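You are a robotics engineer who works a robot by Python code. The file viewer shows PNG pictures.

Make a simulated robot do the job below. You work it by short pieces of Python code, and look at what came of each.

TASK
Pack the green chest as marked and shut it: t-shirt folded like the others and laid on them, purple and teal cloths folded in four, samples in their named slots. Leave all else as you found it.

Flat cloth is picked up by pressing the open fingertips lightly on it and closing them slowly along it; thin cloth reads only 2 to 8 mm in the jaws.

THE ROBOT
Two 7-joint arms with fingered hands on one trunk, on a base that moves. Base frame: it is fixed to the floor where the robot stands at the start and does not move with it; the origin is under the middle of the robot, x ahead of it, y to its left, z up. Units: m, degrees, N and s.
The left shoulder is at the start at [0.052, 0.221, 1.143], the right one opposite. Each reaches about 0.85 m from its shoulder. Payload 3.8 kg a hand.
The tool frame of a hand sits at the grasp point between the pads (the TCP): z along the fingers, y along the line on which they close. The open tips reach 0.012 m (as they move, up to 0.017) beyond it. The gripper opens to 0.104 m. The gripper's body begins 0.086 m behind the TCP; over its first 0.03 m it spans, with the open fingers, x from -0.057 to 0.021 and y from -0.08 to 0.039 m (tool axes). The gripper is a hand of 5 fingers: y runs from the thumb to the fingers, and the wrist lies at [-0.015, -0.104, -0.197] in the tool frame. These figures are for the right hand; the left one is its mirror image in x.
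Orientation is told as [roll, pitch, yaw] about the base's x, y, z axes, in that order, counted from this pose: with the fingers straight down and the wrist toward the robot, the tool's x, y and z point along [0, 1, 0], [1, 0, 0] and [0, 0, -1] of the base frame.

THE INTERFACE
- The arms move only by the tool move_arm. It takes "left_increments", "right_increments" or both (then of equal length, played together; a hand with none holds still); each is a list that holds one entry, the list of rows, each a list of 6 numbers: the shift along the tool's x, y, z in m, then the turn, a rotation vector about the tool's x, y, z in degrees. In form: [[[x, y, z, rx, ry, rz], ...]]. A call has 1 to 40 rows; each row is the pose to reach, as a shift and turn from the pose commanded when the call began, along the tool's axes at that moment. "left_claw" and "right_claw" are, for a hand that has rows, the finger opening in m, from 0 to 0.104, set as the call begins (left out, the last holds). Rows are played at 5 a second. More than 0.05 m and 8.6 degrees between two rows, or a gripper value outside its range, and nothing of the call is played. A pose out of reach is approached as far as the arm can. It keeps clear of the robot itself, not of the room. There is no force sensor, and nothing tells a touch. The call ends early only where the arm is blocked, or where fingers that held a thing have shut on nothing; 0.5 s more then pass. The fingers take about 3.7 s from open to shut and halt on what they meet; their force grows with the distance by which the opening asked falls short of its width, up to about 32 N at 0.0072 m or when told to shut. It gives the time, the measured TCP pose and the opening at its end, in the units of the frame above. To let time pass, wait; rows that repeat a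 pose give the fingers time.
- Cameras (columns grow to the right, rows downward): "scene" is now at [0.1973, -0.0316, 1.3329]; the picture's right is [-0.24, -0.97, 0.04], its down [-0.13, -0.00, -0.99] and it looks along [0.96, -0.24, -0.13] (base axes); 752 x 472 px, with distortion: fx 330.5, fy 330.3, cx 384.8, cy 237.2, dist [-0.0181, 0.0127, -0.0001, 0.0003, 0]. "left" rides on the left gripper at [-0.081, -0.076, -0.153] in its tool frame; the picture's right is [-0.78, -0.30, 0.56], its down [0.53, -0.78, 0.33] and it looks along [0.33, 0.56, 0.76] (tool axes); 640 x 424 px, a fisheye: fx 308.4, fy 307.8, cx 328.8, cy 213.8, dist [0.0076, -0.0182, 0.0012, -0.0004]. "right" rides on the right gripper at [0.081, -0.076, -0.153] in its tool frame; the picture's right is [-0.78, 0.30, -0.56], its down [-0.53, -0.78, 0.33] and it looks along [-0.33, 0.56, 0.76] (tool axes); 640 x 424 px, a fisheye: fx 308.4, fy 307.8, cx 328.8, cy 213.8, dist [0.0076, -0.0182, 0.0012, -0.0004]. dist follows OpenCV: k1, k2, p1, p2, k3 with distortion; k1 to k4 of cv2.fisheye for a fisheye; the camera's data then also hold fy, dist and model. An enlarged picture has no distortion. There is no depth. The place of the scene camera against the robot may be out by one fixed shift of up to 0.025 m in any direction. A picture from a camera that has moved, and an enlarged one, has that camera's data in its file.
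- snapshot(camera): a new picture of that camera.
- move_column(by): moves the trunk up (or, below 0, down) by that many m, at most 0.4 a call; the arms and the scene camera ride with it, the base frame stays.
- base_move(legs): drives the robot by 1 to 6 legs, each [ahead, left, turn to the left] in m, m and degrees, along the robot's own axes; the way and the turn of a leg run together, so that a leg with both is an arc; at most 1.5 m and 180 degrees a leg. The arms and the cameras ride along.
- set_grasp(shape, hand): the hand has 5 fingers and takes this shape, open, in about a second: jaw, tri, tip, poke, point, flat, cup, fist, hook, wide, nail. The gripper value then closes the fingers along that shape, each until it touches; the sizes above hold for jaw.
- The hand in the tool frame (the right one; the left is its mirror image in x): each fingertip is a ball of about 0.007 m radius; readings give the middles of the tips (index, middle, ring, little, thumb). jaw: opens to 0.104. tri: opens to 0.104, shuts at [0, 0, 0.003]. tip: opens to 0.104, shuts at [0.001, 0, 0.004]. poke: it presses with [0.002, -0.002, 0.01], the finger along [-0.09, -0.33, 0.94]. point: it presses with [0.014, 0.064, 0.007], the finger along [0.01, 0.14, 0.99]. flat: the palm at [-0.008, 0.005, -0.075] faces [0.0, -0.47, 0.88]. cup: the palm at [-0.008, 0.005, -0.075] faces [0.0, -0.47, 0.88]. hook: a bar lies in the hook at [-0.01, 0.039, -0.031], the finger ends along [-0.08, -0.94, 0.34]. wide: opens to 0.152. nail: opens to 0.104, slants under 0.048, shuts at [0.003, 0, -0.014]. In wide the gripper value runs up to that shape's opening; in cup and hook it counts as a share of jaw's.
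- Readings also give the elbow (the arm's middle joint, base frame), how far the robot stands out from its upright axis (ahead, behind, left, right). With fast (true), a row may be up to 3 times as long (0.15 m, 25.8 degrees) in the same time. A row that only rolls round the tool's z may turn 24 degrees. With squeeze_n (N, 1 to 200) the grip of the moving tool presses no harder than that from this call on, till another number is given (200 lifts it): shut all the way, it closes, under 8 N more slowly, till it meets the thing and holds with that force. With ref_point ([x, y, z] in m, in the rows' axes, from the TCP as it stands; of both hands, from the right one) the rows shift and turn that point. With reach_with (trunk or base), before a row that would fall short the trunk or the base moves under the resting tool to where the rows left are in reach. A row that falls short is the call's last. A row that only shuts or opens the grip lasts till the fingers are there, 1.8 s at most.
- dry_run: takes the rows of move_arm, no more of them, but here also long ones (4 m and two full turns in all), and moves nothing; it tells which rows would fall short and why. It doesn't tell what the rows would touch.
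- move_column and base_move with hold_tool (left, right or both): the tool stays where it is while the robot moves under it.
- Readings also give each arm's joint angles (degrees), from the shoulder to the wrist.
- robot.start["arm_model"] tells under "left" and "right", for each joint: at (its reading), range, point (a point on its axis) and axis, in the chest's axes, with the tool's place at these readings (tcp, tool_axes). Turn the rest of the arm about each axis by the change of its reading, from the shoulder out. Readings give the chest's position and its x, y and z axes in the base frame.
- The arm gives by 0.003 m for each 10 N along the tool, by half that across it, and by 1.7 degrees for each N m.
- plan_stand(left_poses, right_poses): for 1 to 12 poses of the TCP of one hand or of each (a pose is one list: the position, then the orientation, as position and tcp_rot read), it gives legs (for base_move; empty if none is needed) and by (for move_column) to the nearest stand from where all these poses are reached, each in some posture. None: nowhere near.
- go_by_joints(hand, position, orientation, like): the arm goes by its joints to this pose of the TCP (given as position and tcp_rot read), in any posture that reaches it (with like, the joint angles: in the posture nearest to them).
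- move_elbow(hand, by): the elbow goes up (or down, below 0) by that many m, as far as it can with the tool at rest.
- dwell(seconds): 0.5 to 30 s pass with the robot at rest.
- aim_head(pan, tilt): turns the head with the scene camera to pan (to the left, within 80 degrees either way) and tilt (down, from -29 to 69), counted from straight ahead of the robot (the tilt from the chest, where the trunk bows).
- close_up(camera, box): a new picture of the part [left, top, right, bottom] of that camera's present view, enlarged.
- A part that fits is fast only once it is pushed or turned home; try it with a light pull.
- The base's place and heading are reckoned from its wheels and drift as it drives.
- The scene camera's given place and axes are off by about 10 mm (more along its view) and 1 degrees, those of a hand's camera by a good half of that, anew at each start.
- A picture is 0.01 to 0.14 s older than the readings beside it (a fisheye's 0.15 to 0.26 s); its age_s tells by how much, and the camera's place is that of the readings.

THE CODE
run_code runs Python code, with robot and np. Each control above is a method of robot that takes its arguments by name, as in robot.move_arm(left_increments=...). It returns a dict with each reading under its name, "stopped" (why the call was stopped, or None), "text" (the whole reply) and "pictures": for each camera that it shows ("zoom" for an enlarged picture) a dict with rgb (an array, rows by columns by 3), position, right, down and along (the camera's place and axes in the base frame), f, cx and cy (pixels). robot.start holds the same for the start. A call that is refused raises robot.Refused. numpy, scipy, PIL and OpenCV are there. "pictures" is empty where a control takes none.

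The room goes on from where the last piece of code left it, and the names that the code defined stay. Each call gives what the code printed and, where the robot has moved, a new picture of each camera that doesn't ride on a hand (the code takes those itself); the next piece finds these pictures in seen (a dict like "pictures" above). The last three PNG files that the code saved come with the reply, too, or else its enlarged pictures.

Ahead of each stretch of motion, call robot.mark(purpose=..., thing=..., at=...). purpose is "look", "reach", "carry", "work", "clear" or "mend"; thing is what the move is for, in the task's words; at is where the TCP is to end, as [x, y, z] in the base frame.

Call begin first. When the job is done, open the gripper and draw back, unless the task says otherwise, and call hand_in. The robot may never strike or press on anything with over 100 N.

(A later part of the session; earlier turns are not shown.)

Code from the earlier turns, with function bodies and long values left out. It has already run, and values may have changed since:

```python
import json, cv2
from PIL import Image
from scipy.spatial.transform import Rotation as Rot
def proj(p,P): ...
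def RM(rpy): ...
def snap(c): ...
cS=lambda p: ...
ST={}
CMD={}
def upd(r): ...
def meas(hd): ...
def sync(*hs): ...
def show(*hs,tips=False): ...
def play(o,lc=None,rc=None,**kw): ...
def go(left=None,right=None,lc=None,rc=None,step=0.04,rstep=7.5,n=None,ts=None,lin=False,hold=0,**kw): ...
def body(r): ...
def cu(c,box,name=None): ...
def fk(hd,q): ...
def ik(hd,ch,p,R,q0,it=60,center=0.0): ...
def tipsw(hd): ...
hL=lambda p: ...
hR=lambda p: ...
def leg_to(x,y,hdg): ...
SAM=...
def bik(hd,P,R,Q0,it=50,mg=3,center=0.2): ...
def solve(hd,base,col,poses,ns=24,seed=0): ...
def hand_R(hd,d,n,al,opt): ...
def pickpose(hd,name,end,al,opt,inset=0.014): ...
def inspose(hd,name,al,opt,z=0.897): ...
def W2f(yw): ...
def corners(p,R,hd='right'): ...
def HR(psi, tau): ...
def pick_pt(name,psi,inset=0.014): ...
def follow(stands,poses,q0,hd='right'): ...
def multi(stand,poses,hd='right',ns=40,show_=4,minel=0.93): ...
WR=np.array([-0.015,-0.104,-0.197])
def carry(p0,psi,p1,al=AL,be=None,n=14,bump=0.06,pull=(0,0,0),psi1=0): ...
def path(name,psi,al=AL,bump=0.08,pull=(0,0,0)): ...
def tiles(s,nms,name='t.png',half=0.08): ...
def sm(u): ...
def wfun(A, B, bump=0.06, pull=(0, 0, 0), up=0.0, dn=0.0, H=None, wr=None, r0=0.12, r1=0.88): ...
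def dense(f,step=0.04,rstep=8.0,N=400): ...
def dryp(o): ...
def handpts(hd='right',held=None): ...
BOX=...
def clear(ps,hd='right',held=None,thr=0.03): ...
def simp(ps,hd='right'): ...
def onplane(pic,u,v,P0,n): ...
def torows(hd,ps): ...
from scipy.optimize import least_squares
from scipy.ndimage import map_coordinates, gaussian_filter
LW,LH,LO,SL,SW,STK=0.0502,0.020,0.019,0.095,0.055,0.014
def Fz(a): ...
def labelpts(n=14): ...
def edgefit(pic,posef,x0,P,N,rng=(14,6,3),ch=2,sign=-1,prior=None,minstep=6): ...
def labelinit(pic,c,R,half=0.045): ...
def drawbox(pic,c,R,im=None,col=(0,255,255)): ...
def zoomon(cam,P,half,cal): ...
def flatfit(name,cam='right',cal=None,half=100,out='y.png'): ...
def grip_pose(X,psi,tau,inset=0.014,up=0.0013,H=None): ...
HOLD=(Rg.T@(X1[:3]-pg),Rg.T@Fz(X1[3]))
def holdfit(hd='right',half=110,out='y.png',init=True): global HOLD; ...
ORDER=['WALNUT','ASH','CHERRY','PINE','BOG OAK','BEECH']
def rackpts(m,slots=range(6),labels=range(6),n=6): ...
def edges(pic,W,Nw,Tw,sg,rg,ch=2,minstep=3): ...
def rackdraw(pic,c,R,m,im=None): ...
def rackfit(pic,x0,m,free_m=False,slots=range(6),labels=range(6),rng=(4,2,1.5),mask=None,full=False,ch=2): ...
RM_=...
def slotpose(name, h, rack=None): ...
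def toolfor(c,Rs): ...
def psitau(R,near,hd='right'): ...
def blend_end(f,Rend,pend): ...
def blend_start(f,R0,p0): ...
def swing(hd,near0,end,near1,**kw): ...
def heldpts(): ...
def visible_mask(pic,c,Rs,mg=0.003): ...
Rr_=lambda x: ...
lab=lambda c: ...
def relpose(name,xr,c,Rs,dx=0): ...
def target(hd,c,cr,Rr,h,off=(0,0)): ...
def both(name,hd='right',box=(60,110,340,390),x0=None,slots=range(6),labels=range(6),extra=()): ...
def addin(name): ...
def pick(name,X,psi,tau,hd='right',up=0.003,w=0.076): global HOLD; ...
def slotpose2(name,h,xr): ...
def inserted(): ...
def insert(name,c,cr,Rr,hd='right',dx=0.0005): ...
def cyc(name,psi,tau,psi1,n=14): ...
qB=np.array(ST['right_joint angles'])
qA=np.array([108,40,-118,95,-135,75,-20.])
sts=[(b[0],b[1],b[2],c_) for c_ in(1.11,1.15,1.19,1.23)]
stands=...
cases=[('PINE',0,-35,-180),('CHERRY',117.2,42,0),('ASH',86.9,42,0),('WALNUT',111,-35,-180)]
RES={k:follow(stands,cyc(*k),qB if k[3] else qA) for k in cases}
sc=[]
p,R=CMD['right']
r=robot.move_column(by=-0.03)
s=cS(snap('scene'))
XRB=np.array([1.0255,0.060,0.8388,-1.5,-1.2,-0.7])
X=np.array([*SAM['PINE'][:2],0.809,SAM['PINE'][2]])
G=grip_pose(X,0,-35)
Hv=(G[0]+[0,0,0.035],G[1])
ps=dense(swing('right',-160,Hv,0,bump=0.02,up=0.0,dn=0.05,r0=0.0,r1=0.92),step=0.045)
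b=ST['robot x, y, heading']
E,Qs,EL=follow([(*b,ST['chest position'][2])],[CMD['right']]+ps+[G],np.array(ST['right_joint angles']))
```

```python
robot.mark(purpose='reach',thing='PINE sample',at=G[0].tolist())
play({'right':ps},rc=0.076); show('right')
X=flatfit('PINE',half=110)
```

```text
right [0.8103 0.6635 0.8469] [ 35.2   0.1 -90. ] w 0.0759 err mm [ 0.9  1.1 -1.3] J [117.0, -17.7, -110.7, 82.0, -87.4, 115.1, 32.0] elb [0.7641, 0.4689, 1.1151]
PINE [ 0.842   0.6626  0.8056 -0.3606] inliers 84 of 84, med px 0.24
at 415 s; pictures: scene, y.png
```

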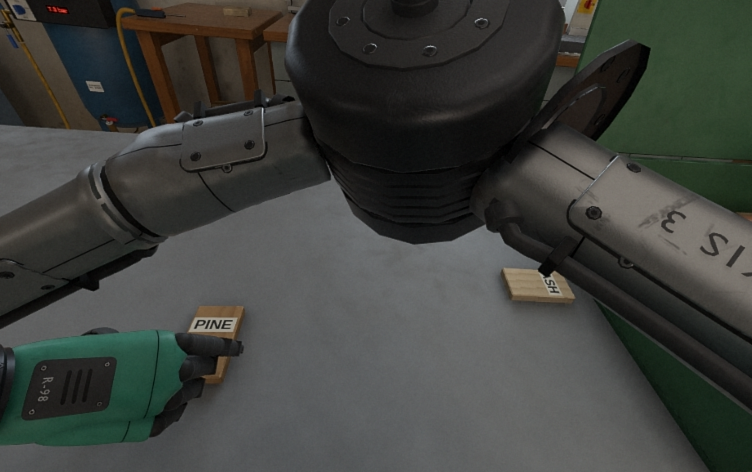

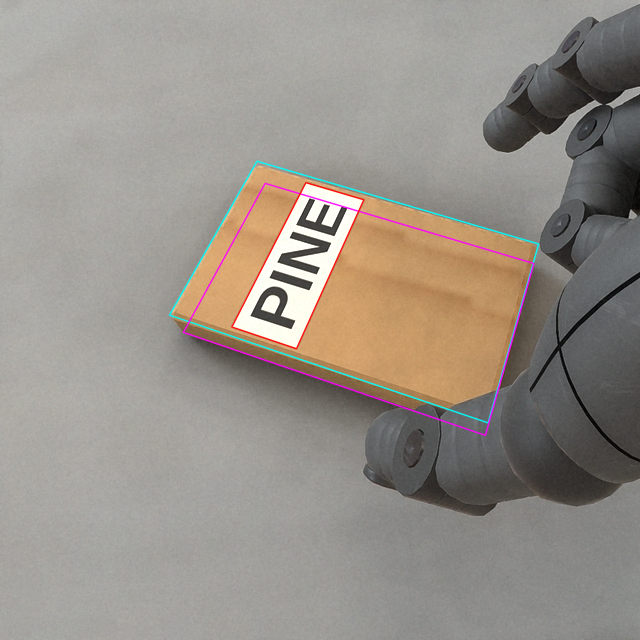

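```python
def pick(name,X,psi,tau,hd='right',up=0.0035,w=0.076,inset=0.014):
    global HOLD
    H=HR if hd=='right' else HL; g=grip_pose(X,psi,tau,up=up,H=H,inset=inset); g=(g[0]+CMD[hd][0]-meas(hd)[0],g[1]); SAM[name]=(X[0],X[1],X[3]); ck='rc' if hd=='right' else 'lc'
    robot.mark(purpose='reach',thing=name+' sample',at=g[0].tolist())
    go(**{hd:[(g[0]+[0,0,0.016],g[1]),g],ck:w},n=5,ts=[0.65,1]); show(hd)
    go(**{hd:[g],ck:0.0},n=1,squeeze_n=18); show(hd)
    p,R=meas(hd); HOLD=(R.T@(np.array(X[:3])+[0,0,0.002]-p),R.T@Fz(X[3])); holdfit(hd); return g
g=pick('PINE',X,X[3],-35)
T=toolfor(*slotpose2('PINE',0.013,XRB)); print(np.round(T[0],4))
ps=dense(swing('right',X[3],T,-180,bump=0.07,up=0.07,dn=0.105,r0=0.05,r1=0.87),step=0.045); cl=clear(ps[2:-2],held=heldpts()); print(len(ps),cl); d=dryp({'right':ps}); print(d); simp(ps)
```

```text
right [0.8069 0.6627 0.8125] [ 35.2   0.3 -90.1] w 0.0761 err mm [ 1.3  1.  -0.9] J [110.8, -18.0, -111.8, 80.9, -92.1, 115.0, 33.6] elb [0.7671, 0.4722, 1.085]
right [0.8065 0.6628 0.8128] [ 35.2   0.4 -90.1] w 0.0478 err mm [ 0.9  1.1 -0.6] J [110.9, -18.0, -111.7, 81.0, -92.1, 115.0, 33.7] elb [0.7671, 0.4722, 1.085]
inl 84 px 0.03 c_tool [ 0.0264 -0.0012  0.0253] axis_tool [0.815 0.01  0.579] angle to tool z 54.6 width axis [ 0.014 -1.    -0.002]
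tips in sample frame [[-0.0327, -0.0297, 0.003], [-0.034, 0.0337, 0.003]]
[1.039  0.0632 0.9356]
32 {'lwall': (0.021, 25, 13), 'BOG OAK': (0.024, 27, 13)}
(32, ['every row is in reach'])
emax 0 at 0 qend [95, 108, -84, 92, -35, 47, 47] elbow min z 1.07 end [ 0.56 -0.    1.08]
at 419 s; pictures: scene, y.png
```

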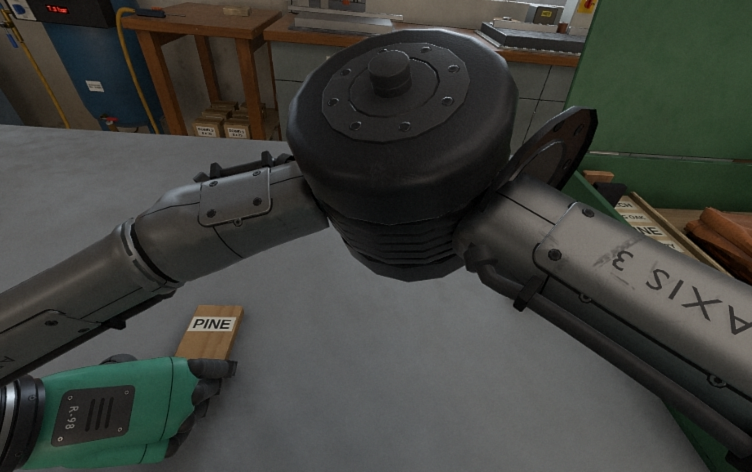

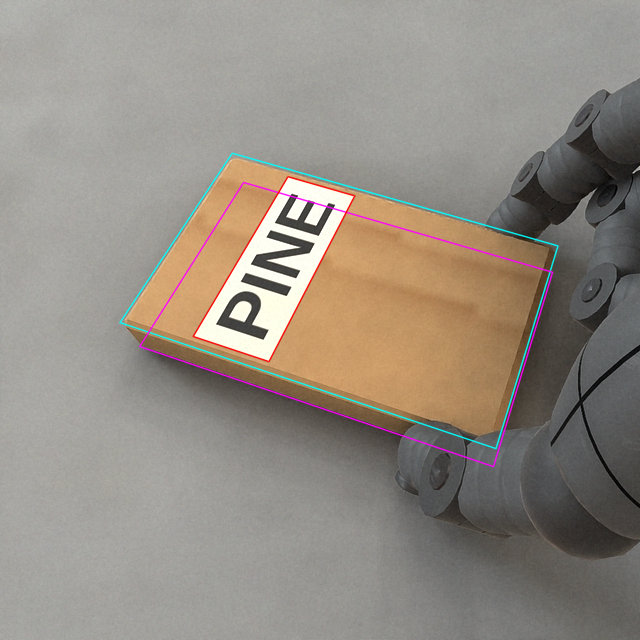

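```python
robot.mark(purpose='carry',thing='PINE sample',at=T[0].tolist())
play({'right':ps}); show('right')
(c,cr,Rr),xr=both('PINE',x0=XRB,extra=inserted())
```

```text
right [1.0405 0.0639 0.9326] [-55.5   1.7  88.9] w 0.0467 err mm [ 1.5  0.7 -3. ] J [139.5, 111.8, -113.6, 93.5, -57.2, 55.5, 59.3] elb [0.5609, -0.002, 1.0059]
inl 84 px 0.03 c_tool [0.0278 0.0002 0.0254] axis_tool [0.822 0.011 0.569] angle to tool z 55.3 width axis [ 0.018 -1.    -0.007]
tips in sample frame [[-0.0338, -0.0283, 0.0028], [-0.0349, 0.0338, 0.0032]]
rack [ 1.0219  0.0585  0.8399 -1.7512 -1.1401 -0.6978] 186 384 0.35
PINE lower end in slot frame mm [3.9 4.1 7.8] turn deg [ 0.1  0.5 -0.2]
at 426 s; pictures: scene, y.png
```

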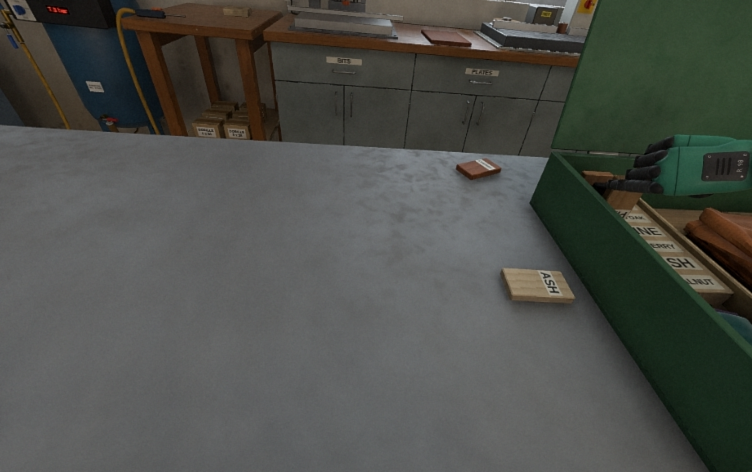

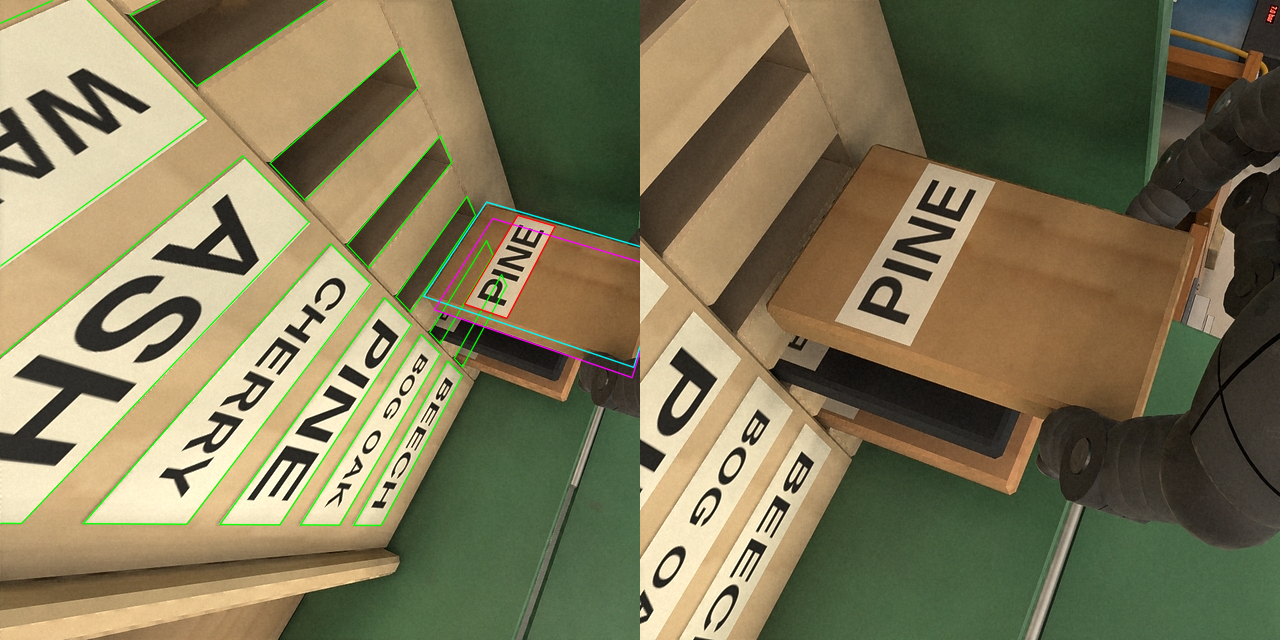

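```python
def insert(name,c,cr,Rr,hd='right',dx=0.0005):
    cr2=cr+[dx,0,0]; h0=(cr+Rr[:,0]*SL/2)[2]; TT=lambda h:target(hd,c,cr2,Rr,h)
    robot.mark(purpose='carry',thing=name+' sample',at=TT(-0.027)[0].tolist()); l0=meas(hd)[0][2]-CMD[hd][0][2]
    play({hd:[TT(h) for h in(max(0.006,h0-0.003),0.004,0.001,-0.004,-0.009)]}); show(hd)
    if meas(hd)[0][2]-CMD[hd][0][2]-l0<0.002: go(**{hd:[TT(-0.027)]},n=3); show(hd)
    else: print('RESISTANCE')
    cu(hd,[200,160,440,400],'a.png')
insert('PINE',c,cr,Rr)
XRB=xr.copy(); RACK=np.array([1.022,0.0585,0.8395,-1.3]); YAW=-1.2
X=np.array([*SAM['CHERRY'][:2],0.809,SAM['CHERRY'][2]]); 
for tau in(42,46):
    G=grip_pose(X,X[3]+180,tau); Hv=(G[0]+[0,0,0.04],G[1]); print('wrist',np.round(G[0]+G[1]@WR,3),'cam',np.round(G[0]+G[1]@[0.087,-0.086,-0.166],3))
    ps=dense(swing('right',-180,Hv,117,bump=0.06,pull=(-0.05,0,0),up=0.09,dn=0.05,r0=0.06,r1=0.95),step=0.045,rstep=8.4); print(len(ps),clear(ps[3:])); simp(ps+[G]); print(dryp({'right':ps+[G]}))
for p,R in ps[::3]: print(np.round(p,3),np.round(p+R@WR,3))
```

```text
right [1.036  0.0601 0.9165] [-55.9   1.7  89.4] w 0.0467 err mm [ 2.2  0.9 -2.3] J [139.1, 113.2, -115.2, 93.4, -55.6, 54.7, 55.7] elb [0.5549, -0.002, 1.002]
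right [1.031  0.0574 0.891 ] [-57.3   1.7  89.1] w 0.0455 err mm [2.2 2.1 7.1] J [141.1, 115.7, -120.1, 93.5, -54.7, 52.3, 50.8] elb [0.547, 0.0012, 0.9901]
wrist [1.143 0.298 0.969] cam [1.134 0.355 0.878]
40 {'fwall': (-0.004, 31, 1), 'lid': (-0.012, 30, 4), 'BEECH': (0.024, 29, 1), 'BOG OAK': (0.025, 28, 1), 'lwall': (-0.004, 31, 1), 'lid2': (0.023, 30, 6)}
emax 27 at 41 qend [-63, 144, 38, 53, -116, 26, -155] elbow min z 1.04 end [0.82 0.21 1.1 ]
(41, ['right hand would fall short: row 10, 19, 20, 21 (row 10: joint 2, 6 at its end (1 is at the shoulder); short by 0.031 m and 16.0 degrees; another posture of the arm reaches the last pose; with reach_with the robot looks for a place from which the rows are in reach)'])
wrist [1.138 0.307 0.96 ] cam [1.132 0.359 0.866]
40 {'fwall': (-0.003, 31, 1), 'lid': (-0.012, 30, 4), 'BEECH': (0.026, 28, 0), 'BOG OAK': (0.024, 29, 1), 'lwall': (-0.004, 31, 1)}
emax 28 at 41 qend [-63, 144, 38, 55, -124, 28, -149] elbow min z 1.04 end [0.82 0.2  1.1 ]
(41, ['right hand would fall short: row 9, 10, 11, 18, 21 (row 9: joint 2, 6 at its end (1 is at the shoulder); short by 0.005 m and 3.0 degrees; another posture of the arm reaches the last pose; with reach_with the robot looks for a place from which the rows are in reach)'])
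[1.029 0.055 0.9  ] [ 0.872 -0.043  1.025]
[1.004 0.102 0.979] [ 0.875 -0.029  1.105]
[0.942 0.169 0.988] [ 0.881 -0.004  1.116]
[0.873 0.202 0.995] [0.892 0.022 1.126]
[0.812 0.202 1.   ] [0.906 0.049 1.133]
[0.775 0.174 1.002] [0.924 0.077 1.137]
[0.771 0.13  1.   ] [0.946 0.106 1.136]
[0.804 0.084 0.994] [0.971 0.137 1.132]
[0.871 0.051 0.984] [0.998 0.169 1.124]
[0.964 0.041 0.97 ] [1.027 0.202 1.111]
[1.07  0.063 0.952] [1.058 0.234 1.096]
[1.174 0.117 0.933] [1.09  0.265 1.078]
[1.262 0.199 0.912] [1.124 0.295 1.059]
[1.291 0.238 0.853] [1.138 0.307 1.   ]
at 428 s; pictures: scene, a.png
```

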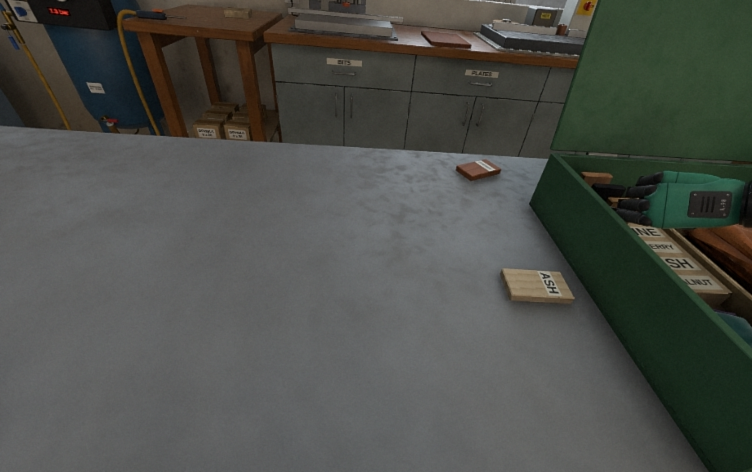

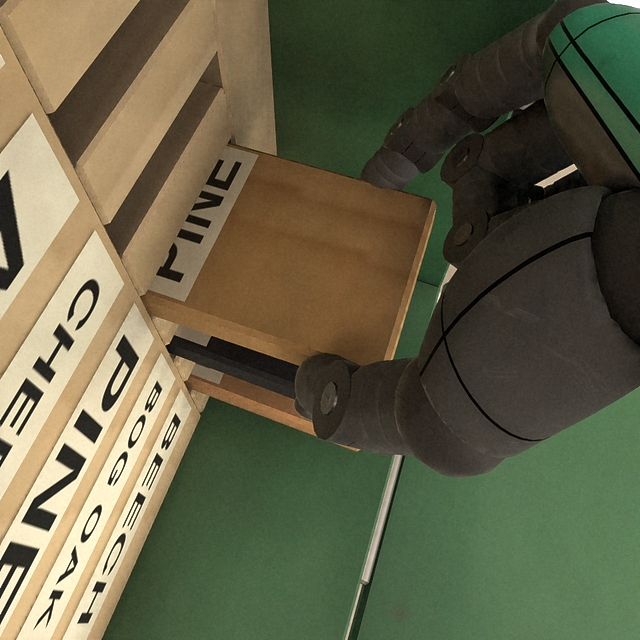

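```python
def insert(name,c,cr,Rr,hd='right',dx=0.0005):
    cr2=cr+[dx,0,0]; h0=(cr+Rr[:,0]*SL/2)[2]; TS=[target(hd,c,cr2,Rr,h) for h in(max(0.006,h0-0.003),0.004,0.001,-0.004,-0.009,-0.0268)]
    robot.mark(purpose='carry',thing=name+' sample',at=TS[-1][0].tolist()); l0=meas(hd)[0][2]-CMD[hd][0][2]
    play({hd:TS[:-1]}); show(hd)
    if meas(hd)[0][2]-CMD[hd][0][2]-l0<0.002: go(**{hd:[TS[-1]]},n=3); show(hd)
    else: print('RESISTANCE')
    cu(hd,[200,160,440,400],'a.png')
robot.mark(purpose='clear',thing='PINE sample',at=[1.032,0.058,0.895])
go(right=[([1.0315,0.058,0.894],RM([-56.3,1.7,89.2]))],rc=0.063,n=1,hold=3); show('right'); addin('PINE')
_=cu('right',[200,160,440,400],'a.png')
def chain(*fs,w=None):
    w=np.cumsum([0]+list(w or [1]*len(fs))); w=w/w[-1]
    def f(t):
        k=min(len(fs)-1,np.searchsorted(w,t,side='right')-1); return fs[k]((t-w[k])/(w[k+1]-w[k]))
    return f
from scipy.interpolate import PchipInterpolator
def wspline(keys,hd='right',start=None,end=None):
    # keys: rows of (wrist x,y,z,psi,tau)
    H=HR if hd=='right' else HL; wr=WR*([1,1,1] if hd=='right' else [-1,1,1]); K=np.array(keys,float)
    d=np.r_[0,np.cumsum(np.maximum(np.linalg.norm(np.diff(K[:,:3],axis=0),axis=1)/0.04,np.linalg.norm(np.diff(K[:,3:],axis=0),axis=1)/8))]; sp=PchipInterpolator(d/d[-1],K)
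    def f(t): k=sp(t); R=H(k[3],k[4]); return k[:3]-R@wr,R
    if end is not None: f=blend_end(f,end[1],end[0])
    if start is not None: f=blend_start(f,start[1],start[0])
    return f
def key(pose,near,dz=0,hd='right'): return [*(pose[0]+pose[1]@(WR*([1,1,1] if hd=='right' else [-1,1,1]))+[0,0,dz]),*psitau(pose[1],near,hd)]
for tau in(44,):
    G=grip_pose(X,X[3]+180,tau); Hv=(G[0]+[0,0,0.04],G[1])
    for mids in ([[0.90,0.08,1.16,-140,35],[0.95,0.28,1.18,-50,5],[1.0,0.36,1.16,40,15],[1.09,0.33,1.07,105,40]],):
        ks=[key(CMD['right'],-180),key(CMD['right'],-180,0.06)]+mids+[key(Hv,117)]
        ps=dense(wspline(ks,start=CMD['right'],end=Hv),step=0.045,rstep=8.4); print(len(ps),clear(ps[3:])); simp(ps+[G]); print(dryp({'right':ps+[G]}))
b=ST['robot x, y, heading']; E,Qs,EL=follow([(*b,ST['chest position'][2])],[CMD['right']]+ps+[G],np.array(ST['right_joint angles']))
for i in range(0,len(ps),3): print(np.round(ps[i][0],2),round(E[0,i+1]*1000),np.round(Qs[0,i+1]),np.round(EL[0,i+1],2))
```

```text
right [1.0333 0.0593 0.8918] [-56.4   1.8  89.4] w 0.0621 err mm [ 1.8  1.3 -2.2] J [140.5, 114.9, -119.4, 93.5, -55.0, 52.7, 52.1] elb [0.5501, 0.0001, 0.994]
42 {}
emax 28 at 43 qend [-63, 144, 38, 54, -120, 27, -152] elbow min z 1.05 end [0.82 0.21 1.1 ]
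(43, ['right hand would fall short: row 20, 22 (row 20: joint 1, 2 at its end (1 is at the shoulder); short by 0.058 m and 317.0 degrees; another posture of the arm reaches the last pose; with reach_with the robot looks for a place from which the rows are in reach)'])
[1.03 0.06 0.91] 0 [110. 110. -99.  93. -38.  47.  45.] [ 0.55 -0.    1.05]
[1.   0.12 0.98] 0 [103. 108. -79.  97. -43.  62.  58.] [ 0.56 -0.    1.07]
[0.93 0.2  0.99] 0 [ 98. 104. -70. 103. -41.  81.  62.] [ 0.58 -0.    1.08]
[0.87 0.24 0.98] 0 [ 93.  98. -63. 107. -40.  98.  61.] [0.61 0.   1.08]
[0.83 0.24 0.98] 0 [ 28.  96.   0. 108. -41. 112.  52.] [0.64 0.01 1.1 ]
[0.83 0.22 0.98] 0 [ 10. 124.   4. 108. -37. 109.  20.] [0.64 0.07 1.23]
[0.86 0.21 0.98] 0 [  1. 134.   8. 105. -47. 108.  -5.] [0.67 0.11 1.26]
[0.91 0.21 0.98] 0 [ -6. 137.  14. 102. -58. 107. -27.] [0.69 0.13 1.26]
[0.95 0.23 0.98] 0 [-13. 139.  22.  98. -69. 103. -48.] [0.71 0.15 1.25]
[1.   0.24 0.97] 0 [-20. 139.  29.  94. -80.  98. -70.] [0.73 0.16 1.24]
[1.05 0.26 0.96] 0 [-27. 139.  34.  90. -91.  90. -92.] [0.75 0.16 1.22]
[1.1  0.25 0.95] 0 [ -33.  139.   38.   84. -100.   80. -116.] [0.76 0.17 1.21]
[1.16 0.24 0.93] 0 [ -40.  141.   38.   76. -107.   66. -137.] [0.78 0.18 1.18]
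[1.25 0.24 0.88] 0 [ -58.  144.   46.   55. -113.   44. -160.] [0.81 0.21 1.12]
at 430 s; pictures: scene, a.png
```

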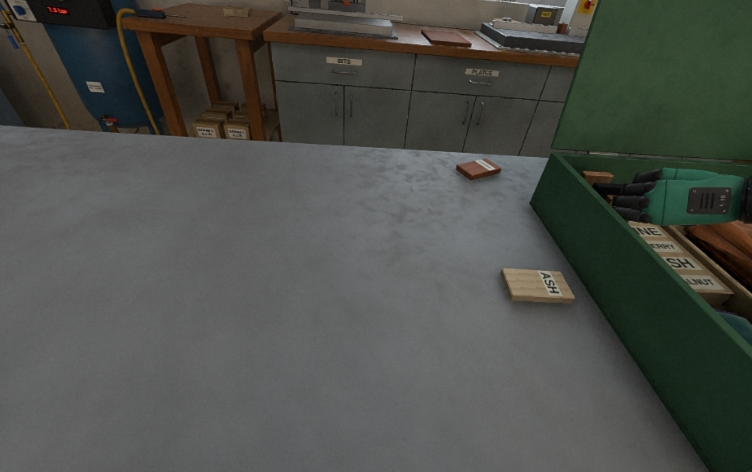

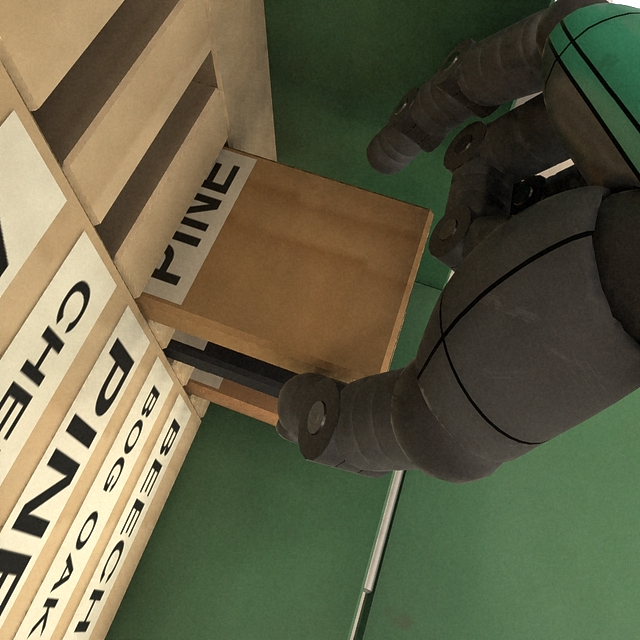

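```python
robot.mark(purpose='clear',thing='PINE sample',at=[0.98,0.17,1.01])
p,R=CMD['right']; ks=[key(CMD['right'],-180),key(CMD['right'],-180,0.065),[0.885,0.04,1.16,-160,42]]
ps=dense(wspline(ks,start=CMD['right']),step=0.045); print(len(ps),clear(ps[2:]),np.round(ps[-1][0],3)); d=dryp({'right':ps}); print(d)
if 'every row' in d[1][0]: play({'right':ps}); show('right')
def chest_act(): return np.array(ST['chest position']),np.array(ST['chest axes']).T
def fkw(hd,q):
    c_,Rc=chest_act(); P,Rr,pts,ax=fk(hd,q); return Rc@P+c_,Rc@Rr,pts@Rc.T+c_
print(np.round(fkw('right',ST['right_joint angles'])[0],3))
for tau in(42,46,50):
    G=grip_pose(X,X[3]+180,tau); q,e,pt=ik('right',chest_act(),*G,[120,10,-120,50,-100,40,-130],it=120,center=0.2); print(tau,round(e*1000,1),np.round(q),np.round(pt[3],2))
```

```text
7 {} [0.963 0.179 1.004]
(7, ['every row is in reach'])
right [0.9641 0.1801 1.0017] [-42.1   0.2 109.8] w 0.0621 err mm [ 1.3  1.1 -1.9] J [138.5, 105.6, -101.3, 103.2, -52.3, 78.7, 74.3] elb [0.5859, -0.0029, 1.03]
[0.964 0.179 1.002]
42 2.2 [ 107.   30. -130.   37. -108.   32. -170.] [0.83 0.24 1.06]
46 0.0 [ 104.   32. -120.   38. -122.   35. -168.] [0.83 0.23 1.05]
50 0.0 [ 104.   31. -122.   40. -129.   36. -162.] [0.83 0.23 1.05]
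at 432 s; pictures: scene
```

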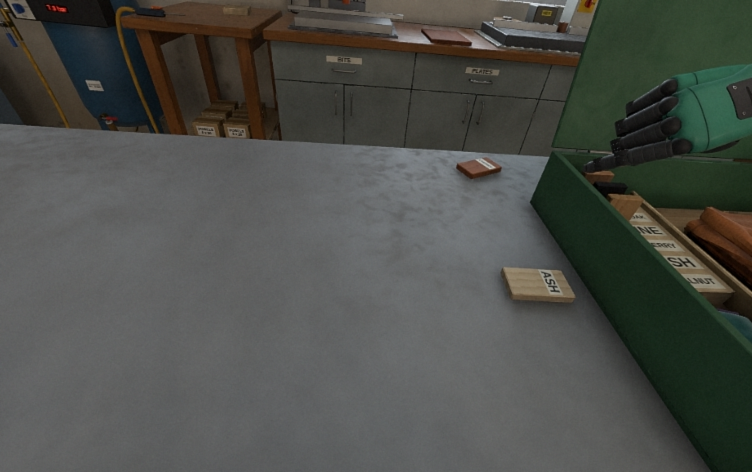

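```python
tau=46; G=grip_pose(X,X[3]+180,tau); Hv=(G[0]+[0,0,0.05],G[1]); b=ST['robot x, y, heading']; st=[(*b,ST['chest position'][2])]
XA=np.array([*SAM['ASH'][:2],0.809,SAM['ASH'][2]]); GA=grip_pose(XA,XA[3]+180,44)
def ins_key(name,be,dz): return key((np.array([RACK[0]+(ORDER.index(name)-2.5)*0.04,0.06,0.897+dz]),HR(-1,-be)),0)
ks=[key(G,117),key(G,117,0.06),[1.02,0.33,1.14,70,20],ins_key('CHERRY',44,0.13),ins_key('CHERRY',44,0),ins_key('CHERRY',44,0.1),key(GA,87,0.12),key(GA,87),key(GA,87,0.12),ins_key('ASH',46,0.13),ins_key('ASH',46,0)]
seq=dense(wspline(ks),step=0.045); print(len(seq))
q0=np.array(ST['right_joint angles'])
for like in([104,32,-120,38,-122,35,-168],[104,32,-120,38,58,-35,12]):
    E,Qs,EL=follow(st,seq,np.array(like,float)); print('emax',round(E.max()*1000),'range',np.round(Qs[0].min(0)),np.round(Qs[0].max(0)),'elbow',EL[0,:,2].min().round(2))
    q1,e,_=ik('right',chest_act(),*Hv,like,it=120,center=0.1); print(np.round(q1),e)
    tr=[fkw('right',q0+(q1-q0)*u)[:2] for u in np.linspace(0,1,13)]; print(clear(tr,thr=0.08)); print(np.round([t[0] for t in tr],2).tolist())
```

```text
68
emax 1 range [  70.   29. -140.   38. -147.   33. -169.] [ 137.  115.  -46.  134. -104.  112.  -18.] elbow 1.05
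[ 112.   33. -125.   43. -116.   38. -170.] 0.0004619669153608897
{'lwall': (-0.007, 6, 2), 'lid': (-0.0, 8, 6), 'PINE': (0.069, 4, 2), 'fwall': (-0.009, 6, 2), 'rack': (0.05, 8, 4), 'lid2': (0.005, 7, 9), 'BEECH': (0.045, 5, 2), 'BOG OAK': (0.057, 4, 2), 'table': (0.036, 11, 1)}
[[0.96, 0.18, 1.0], [1.01, 0.17, 0.99], [1.06, 0.17, 0.98], [1.1, 0.17, 0.97], [1.14, 0.17, 0.96], [1.16, 0.18, 0.94], [1.19, 0.2, 0.93], [1.2, 0.21, 0.91], [1.22, 0.21, 0.89], [1.23, 0.22, 0.87], [1.25, 0.22, 0.86], [1.27, 0.23, 0.86], [1.29, 0.24, 0.86]]
emax 0 range [  90.   34. -115.   37.   29. -112.   -0.] [137. 113. -65. 134.  63. -41. 154.] elbow 1.03
[ 93.  36. -76.  43.  35. -49.  -4.] 7.238910427060905e-07
{'lwall': (0.072, 0, 1), 'lid2': (0.031, 7, 6), 'lid': (0.058, 9, 7), 'table': (0.05, 12, 0)}
[[0.96, 0.18, 1.0], [1.01, 0.2, 1.04], [1.06, 0.22, 1.08], [1.11, 0.23, 1.12], [1.16, 0.24, 1.15], [1.2, 0.24, 1.17], [1.24, 0.24, 1.18], [1.28, 0.23, 1.17], [1.31, 0.22, 1.13], [1.33, 0.21, 1.08], [1.33, 0.21, 1.02], [1.32, 0.22, 0.94], [1.29, 0.24, 0.86]]
at 432 s; pictures: none, as the robot has not moved
```

```python
def rpy(R):
    R0=RM([0,0,0]); return Rot.from_matrix(R@R0.T).as_euler('xyz',degrees=True)
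M=(np.array([1.17,0.33,0.93]),HR(X[3]+180,42)); print(np.round(rpy(M[1]),1),np.abs(RM(rpy(M[1]))-M[1]).max())
q1,e,pt=ik('right',chest_act(),*M,[110,35,-110,80,58,-60,20],it=120,center=0.1); print(np.round(q1),e,pt[3])
trq=[fkw('right',q0+(q1-q0)*u) for u in np.linspace(0,1,13)]; tr=[t[:2] for t in trq]; cl=clear(tr,thr=0.15); print(cl); print(np.round([t[0] for t in tr],2).tolist()); print(np.round([t[2][3] for t in trq[::3]],2).tolist())
if min(v[0] for v in cl.values())>0.06:
    robot.mark(purpose='reach',thing='CHERRY sample',at=G[0].tolist())
    r=upd(robot.go_by_joints(hand='right',position=M[0].tolist(),orientation=rpy(M[1]).tolist(),like=q1.tolist())); sync('right'); print(r['stopped']); show('right')
    ps=dense(wspline([key(CMD['right'],117),key(Hv,117)],start=CMD['right'],end=Hv),step=0.04); print(len(ps),clear(ps),dryp({'right':ps+[G]}))
```

```text
[-42.    0.   27.2] 1.1102230246251565e-16
[100.  50. -80.  87.  37. -76.  15.] 3.193025556505715e-07 [0.8008 0.1479 1.0529]
{'lwall': (0.072, 0, 1), 'BOG OAK': (0.134, 0, 1), 'PINE': (0.108, 0, 1), 'lid': (0.132, 9, 1), 'lid2': (0.123, 7, 3), 'table': (0.117, 12, 0)}
[[0.96, 0.18, 1.0], [1.01, 0.22, 1.05], [1.04, 0.25, 1.09], [1.08, 0.28, 1.13], [1.11, 0.29, 1.16], [1.15, 0.3, 1.18], [1.18, 0.31, 1.19], [1.21, 0.31, 1.17], [1.23, 0.3, 1.14], [1.23, 0.31, 1.1], [1.23, 0.31, 1.04], [1.21, 0.32, 0.99], [1.17, 0.33, 0.93]]
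[[0.59, -0.0, 1.03], [0.64, 0.01, 1.07], [0.7, 0.04, 1.09], [0.76, 0.09, 1.08], [0.8, 0.15, 1.05]]
None
right [1.17   0.3306 0.9297] [-42.1   0.2  27.1] w 0.0621 err mm [0. 0. 0.] J [98.5, 49.4, -78.9, 86.5, 36.3, -76.3, 14.2] elb [0.801, 0.1487, 1.0502]
7 {} (8, ['every row is in reach'])
at 435 s; pictures: scene
```

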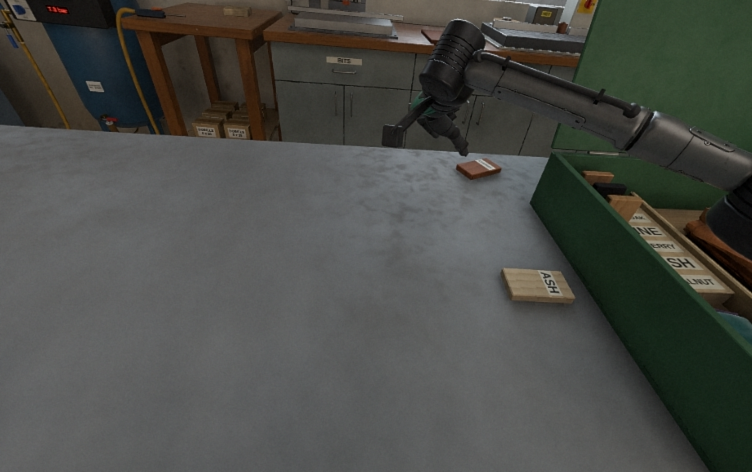

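```python
X=flatfit('CHERRY',half=60,out='x.png'); SAM['CHERRY']=(X[0],X[1],X[3])
G=grip_pose([X[0],X[1],0.808,X[3]],X[3]+180,45); Hv=(G[0]+[0,0,0.04],G[1])
ps=dense(wspline([key(CMD['right'],117),key(Hv,117)],start=CMD['right'],end=Hv),step=0.04); d=dryp({'right':ps+[G]}); print(np.round(G[0],4),clear(ps),d)
if 'every row' in d[1][0] and abs(X[2]-0.808)<0.012:
    play({'right':ps},rc=0.078); show('right',tips=True)
    X=flatfit('CHERRY',half=90)
```

```text
CHERRY [  1.3019   0.2014   0.81   -64.0162] inliers 84 of 84, med px 0.26
[1.2862 0.2338 0.8118] {} (8, ['every row is in reach'])
right [1.2864 0.2335 0.8521] [-44.6  -0.1  26.1] w 0.0754 err mm [ 0.2 -0.3  0.3] J [93.1, 37.1, -78.1, 43.4, 36.4, -48.1, -1.4] elb [0.8209, 0.2071, 1.0231]
   tips [[-0.0005, 0.0456, 0.004], [-0.0089, -0.004, -0.0469], [-0.0254, -0.0081, -0.0552], [-0.0363, -0.008, -0.0614], [-0.0012, -0.047, 0.0036]]
CHERRY [  1.3028   0.2025   0.8092 -64.1145] inliers 84 of 84, med px 0.23
at 437 s; pictures: scene, x.png, y.png
```

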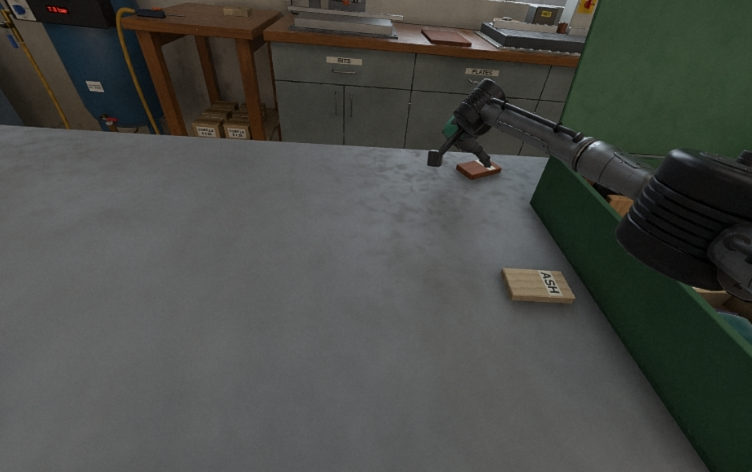

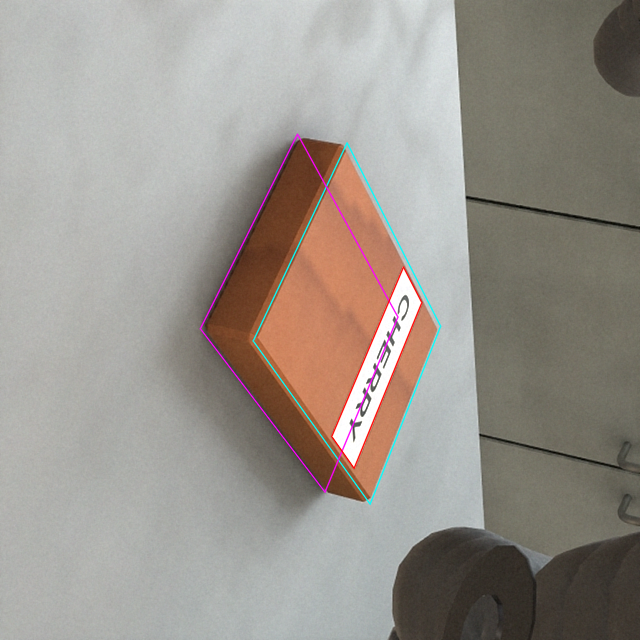

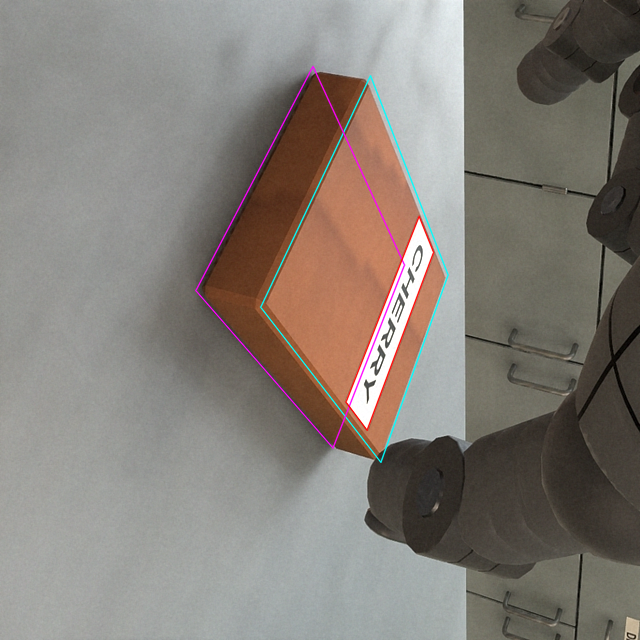

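```python
g=pick('CHERRY',X,X[3]+180,45,up=0.002)
```

```text
right [1.2874 0.2348 0.8133] [-44.7  -0.1  26.1] w 0.0731 err mm [ 0.6 -0.5 -0.1] J [89.8, 34.5, -78.2, 39.1, 34.2, -44.0, 0.8] elb [0.8221, 0.2191, 1.0081]
right [1.2874 0.2349 0.8136] [-44.7  -0.1  26.1] w 0.0469 err mm [ 0.6 -0.4  0.2] J [89.8, 34.5, -78.2, 39.1, 34.2, -44.0, 0.8] elb [0.8221, 0.2191, 1.0081]
inl 55 px 0.1 c_tool [ 0.0099 -0.0108 -0.0193] axis_tool [-0.652 -0.319  0.688] angle to tool z -43.4 width axis [-0.172  0.946  0.276]
tips in sample frame [[0.0089, 0.0472, -0.0063], [0.0292, -0.0126, -0.0095]]
at 440 s; pictures: scene, y.png
```

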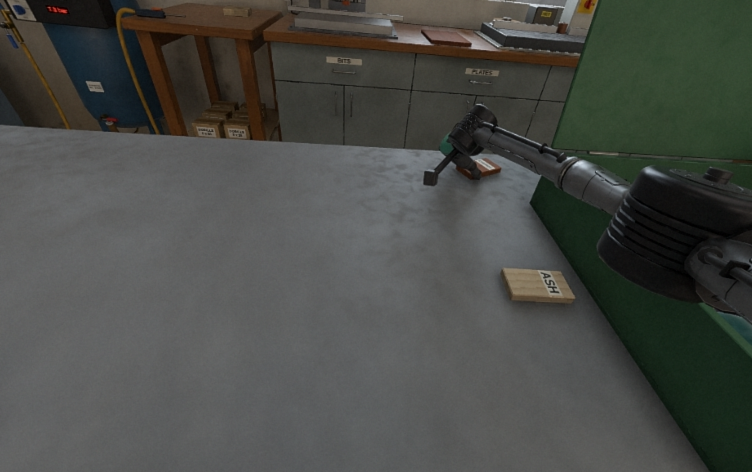

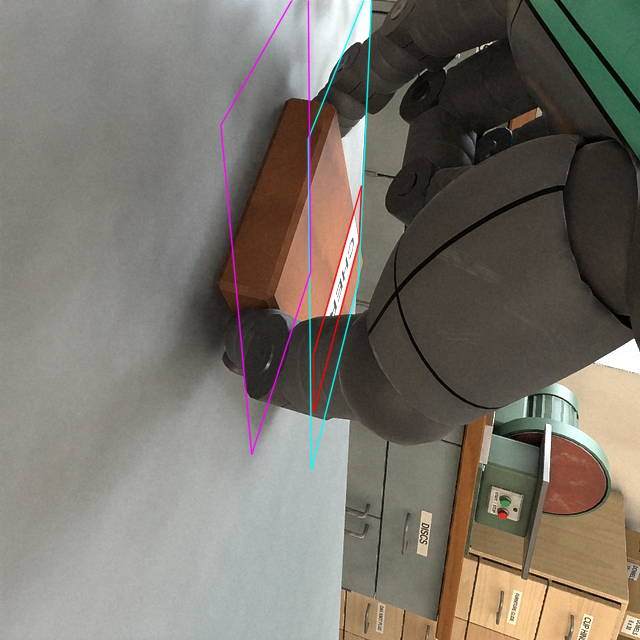

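```python
CH=0.0015
def bodyedges(camS,n=12):
    # silhouette edges of the chamfered block as seen from camS (sample frame)
    h=np.array([SL,SW,STK])/2; P=[];T=[];N=[]
    for ax in range(3):
        a,b_=[i for i in range(3) if i!=ax]
        V=np.array([[sa*(h[a]-da),sb*(h[b_]-db)] for sa in(1,-1) for sb in(1,-1) for da,db in((CH,0),(0,CH))]); o=camS[[a,b_]]
        ang=np.arctan2(np.cross(-o,V-o),(V-o)@(-o))
        for k,sg in((ang.argmax(),1),(ang.argmin(),-1)):
            d=(V[k]-o)/np.linalg.norm(V[k]-o); nn=sg*np.array([-d[1],d[0]])
            for t in np.linspace(-1,1,n if ax<2 else 4)*(h[ax]-0.0035):
                q=np.zeros(3); q[ax]=t; q[[a,b_]]=V[k]; P.append(q); e=np.zeros(3); e[ax]=1; T.append(e); m=np.zeros(3); m[[a,b_]]=nn; N.append(m)
    return np.array(P),np.array(T),np.array(N)
def fingermask(pic,W,hd):
    p,R=meas(hd); sg=np.array([1 if hd=='right' else -1,1,1]); t=np.array(ST[hd+'_fingertips']); o=np.array(pic['position']); ok=np.ones(len(W),bool)
    caps=[(t[4],t[4]+np.array([-0.002,-0.012,-0.022])*sg,0.0115),(t[4]+np.array([-0.002,-0.012,-0.022])*sg,np.array([-0.002,-0.043,-0.05])*sg,0.013),(np.array([-0.002,-0.04,-0.055])*sg,np.array([-0.005,-0.035,-0.09])*sg,0.02),(t[0],t[0]+np.array([0.002,0.01,-0.03])*sg,0.011)]
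    D=(W-o)/np.linalg.norm(W-o,axis=1)[:,None]
    for a,b_,r in caps:
        for u in np.linspace(0,1,7):
            q=R@(a+(b_-a)*u)+p-o; ok&=np.linalg.norm(np.cross(D,q),axis=1)>r
    return ok
def holdfit2(hd='right',half=80,out='y.png',scan=(0,-3,3,-6,6,-10,10,-15,15)):
    global HOLD
    cal=hR if hd=='right' else hL; p,R=meas(hd); c0=p+R@HOLD[0]; R0=R@HOLD[1]; z=zoomon(hd,c0,half,cal); piv=np.array([-0.0335,0,0.002]); best=None
    rgb=z['rgb'].astype(float); lg=np.stack([gaussian_filter(np.log(rgb[...,k]+12),1.0) for k in range(3)]); blue=gaussian_filter(rgb[...,2],0.9)
    def pf(x): Q=Rot.from_rotvec(x[3:]).as_matrix(); return c0+R0@(x[:3]+piv-Q@piv),R0@Q
    Pl,Nl=labelpts(10); Tl=np.cross(Nl,[0,0,1.])
    for dr in scan:
        x=np.zeros(6); x[4]=np.radians(dr)
        for rg in(12,7,3):
            c,Rs=pf(x); Pb,Tb,Nb=bodyedges((np.array(z['position'])-c)@Rs); P=np.r_[Pl,Pb]; T_=np.r_[Tl,Tb]; N=np.r_[Nl,Nb]; isl=np.arange(len(P))<len(Pl)
            W=P@Rs.T+c; uv=proj(z,W); t=proj(z,W+1e-3*T_@Rs.T)-uv; nn=np.c_[t[:,1],-t[:,0]]; nn/=np.linalg.norm(nn,axis=1)[:,None]; nn*=np.sign(((proj(z,W+1e-3*N@Rs.T)-uv)*nn).sum(1))[:,None]
            ss=np.arange(-rg,rg+0.01,0.25); S_=uv[:,None]+ss[None,:,None]*nn[:,None]; smp=lambda g:map_coordinates(g,[S_[...,1],S_[...,0]],order=1,mode='nearest')
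            dl=-np.gradient(smp(blue),axis=1)*4/40; db=np.linalg.norm([np.gradient(smp(g),axis=1)*4 for g in lg],axis=0)*4
            d=gaussian_filter(np.where(isl[:,None],dl,db),(0,1.5))*np.exp(-0.5*(ss/rg)**2); k=d.argmax(1); vis=fingermask(z,W,hd); ok=vis&(d.max(1)>0.06)&(k>1)&(k<len(ss)-2); tgt=uv+ss[k][:,None]*nn
            def res(x):
                c,Rs=pf(x); return np.r_[((proj(z,P[ok]@Rs.T+c)-tgt[ok])*nn[ok]).sum(1)]
            rob=lambda r:np.sign(r)*np.sqrt(np.log1p((r/0.8)**2))
            x=least_squares(lambda x:np.r_[rob(res(x)),x[:3]/0.0015,x[3]/0.025,x[4]/0.25,x[5]/0.025],x,x_scale=[1e-3]*3+[0.02]*3).x
        r_=res(x); n=int((np.abs(r_)<1.2).sum())
        if best is None or n>best[0]: best=(n,int(vis.sum()),x,uv[ok],tgt[ok])
        if n>0.85*vis.sum(): break
    n,nv,x,uv,tgt=best; c,Rs=pf(x); HOLD=(R.T@(c-p),R.T@Rs)
    print('inl',n,'/',nv,'change mm',np.round(x[:3]*1000,1),'deg',np.round(np.degrees(x[3:]),1),'angle to tool z',round(np.degrees(np.arctan2(HOLD[1][0,0],HOLD[1][2,0])),1),'tips',np.round((tipsw(hd)[[0,4]]-c)@Rs,4).tolist())
    im=drawbox(z,c,Rs)
    for q in tgt: cv2.circle(im,(int(round(q[0])),int(round(q[1]))),2,(255,255,0),-1)
    Image.fromarray(im).save(out); return z,c,Rs
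p,R=meas('right'); HOLD=(R.T@(np.array(X[:3])-p),R.T@Fz(X[3])); _=holdfit2()
```

```text
inl 55 / 58 change mm [ 2.   1.8 -1.6] deg [-0.2  0.3  0.4] angle to tool z -45.0 tips [[-0.0353, 0.0291, 0.0029], [-0.0353, -0.0341, 0.0033]]
at 440 s; pictures: y.png
```

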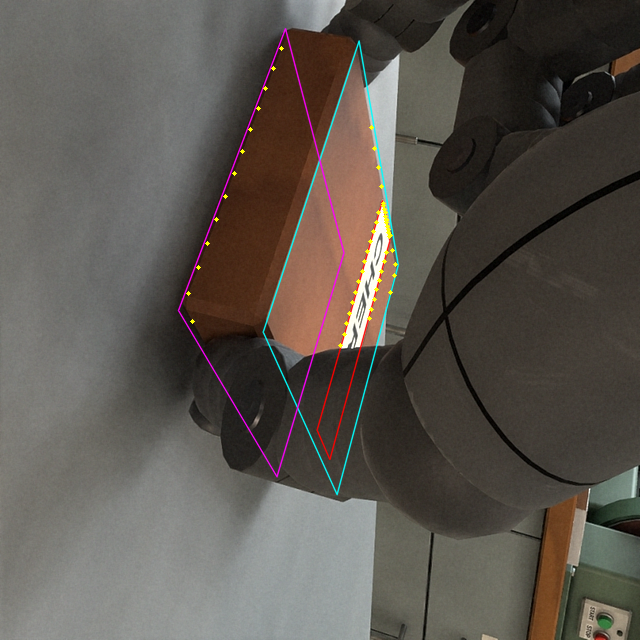

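```python
XRA=np.array([1.0225,0.0585,0.8395,-1.2,0,0])
T=toolfor(*slotpose2('CHERRY',0.016,XRA)); print(np.round(T[0],4),psitau(T[1],0))
k0=key(CMD['right'],117); kT=key(T,0)
ks=[k0,[k0[0]-0.01,k0[1],k0[2]+0.05,*k0[3:]],[1.03,0.33,1.12,90,28],[0.92,0.25,1.20,35,-15],key(T,0,0.10),kT]
ps=dense(wspline(ks,start=CMD['right'],end=T),step=0.04); cl=clear(ps[2:-2],held=heldpts(),thr=0.05); print(len(ps),cl); d=dryp({'right':ps+[(T[0]+[0,0,-0.045],T[1])]}); print(d); simp(ps)
for p,R in ps[::3]: print(np.round(p,3),np.round(p+R@(HOLD[0]+HOLD[1][:,0]*SL/2),3))
print(clear([(T[0]+[0,0,-0.043],T[1])],thr=0.05))
```

```text
[0.9965 0.0605 0.9408] (np.float64(-1.688515103127876), np.float64(-45.00709307797726))
25 {'lwall': (0.016, 2, 12), 'fwall': (0.014, 2, 12), 'lid': (0.015, 2, 12), 'PINE': (0.025, 20, 13)}
(26, ['every row is in reach'])
emax 0 at 0 qend [93, 106, -79, 126, 37, -85, 148] elbow min z 1.0 end [ 0.57 -0.    1.08]
[1.285 0.235 0.827] [1.324 0.159 0.821]
[1.223 0.238 0.908] [1.251 0.159 0.895]
[1.127 0.252 0.941] [1.127 0.172 0.909]
[1.07  0.251 0.968] [1.047 0.186 0.917]
[1.044 0.233 0.995] [1.011 0.19  0.928]
[1.032 0.196 1.016] [1.003 0.177 0.938]
[1.019 0.133 1.035] [1.006 0.128 0.95 ]
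[0.996 0.061 1.024] [1.002 0.059 0.939]
[0.997 0.061 0.941] [1.003 0.059 0.856]
{'lwall': (0.004, 0, 3), 'rack': (0.045, 0, 4), 'PINE': (0.028, 0, 1)}
at 440 s; pictures: scene
```

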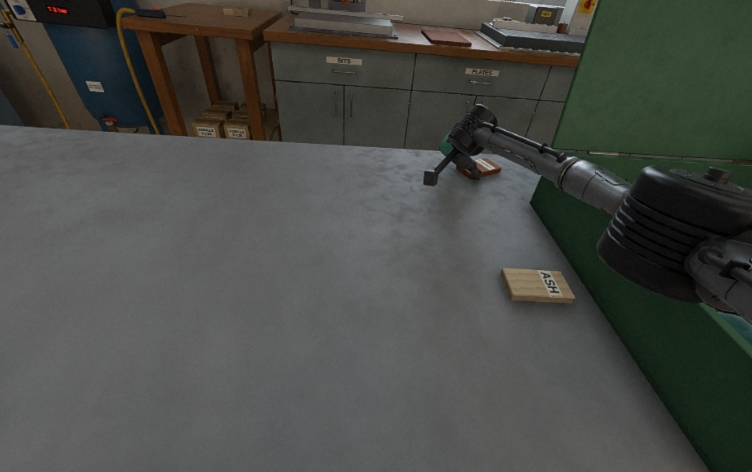

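```python
ks=[k0,[k0[0]-0.008,k0[1]+0.01,k0[2]+0.045,*k0[3:]],[1.04,0.38,1.13,95,30],[0.92,0.28,1.21,38,-13],key(T,0,0.10),kT]
ps=dense(wspline(ks,start=CMD['right'],end=T),step=0.04); cl=clear(ps[2:-2],held=heldpts(),thr=0.05); print(len(ps),cl); d=dryp({'right':ps}); print(d)
def both2(name,x0,hd='right',box=(170,60,450,340),extra=()):
    cal=hR if hd=='right' else hL
    z,c,Rs=holdfit2(hd,out='x.png'); zw=cal(cu(hd,list(box)))
    mks=[visible_mask(zw,c,Rs)]+[visible_mask(zw,*e_) for e_ in extra]; mk=lambda W:np.all([m_(W) for m_ in mks]+[fingermask(zw,W,hd)],0)
    xr,_,n,N_,e=rackfit(zw,x0,RM_,rng=(10,6,3,2),mask=mk,full=True); print('rack',np.round(xr,4),n,N_,e)
    Image.fromarray(np.hstack([drawbox(zw,c,Rs,rackdraw(zw,xr[:3],Rr_(xr),RM_)),zw['rgb']])).save('y.png')
    return (c,*relpose(name,xr,c,Rs)),xr
if 'every row' in d[1][0] and min(v[0] for v in cl.values())>0.02:
    robot.mark(purpose='carry',thing='CHERRY sample',at=T[0].tolist())
    play({'right':ps}); show('right')
    Image.fromarray(snap('right')['rgb']).save('r.png')
    (c,cr,Rr),xr=both2('CHERRY',XRA,extra=inserted())
```

```text
26 {'lid': (0.048, 1, 12), 'lwall': (0.031, 16, 11), 'PINE': (0.025, 21, 13)}
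(26, ['every row is in reach'])
right [0.9969 0.0603 0.9399] [ 44.9   0.3 -91.5] w 0.0462 err mm [ 0.4 -0.2 -0.9] J [81.5, 107.5, -70.0, 127.3, 38.7, -83.2, 150.7] elb [0.571, -0.0051, 1.0969]
inl 43 / 44 change mm [-0.  -0.8  2. ] deg [ 0.2 -1.6 -0.7] angle to tool z -46.6 tips [[-0.0351, 0.03, 0.0015], [-0.0344, -0.0336, 0.0024]]
rack [ 1.022   0.0586  0.8408 -1.0589 -0.03    0.0533] 53 384 0.08
CHERRY lower end in slot frame mm [-3.4  1.7 13.7] turn deg [ 0.8  1.6 -0.3]
at 446 s; pictures: scene, r.png, x.png, y.png
```

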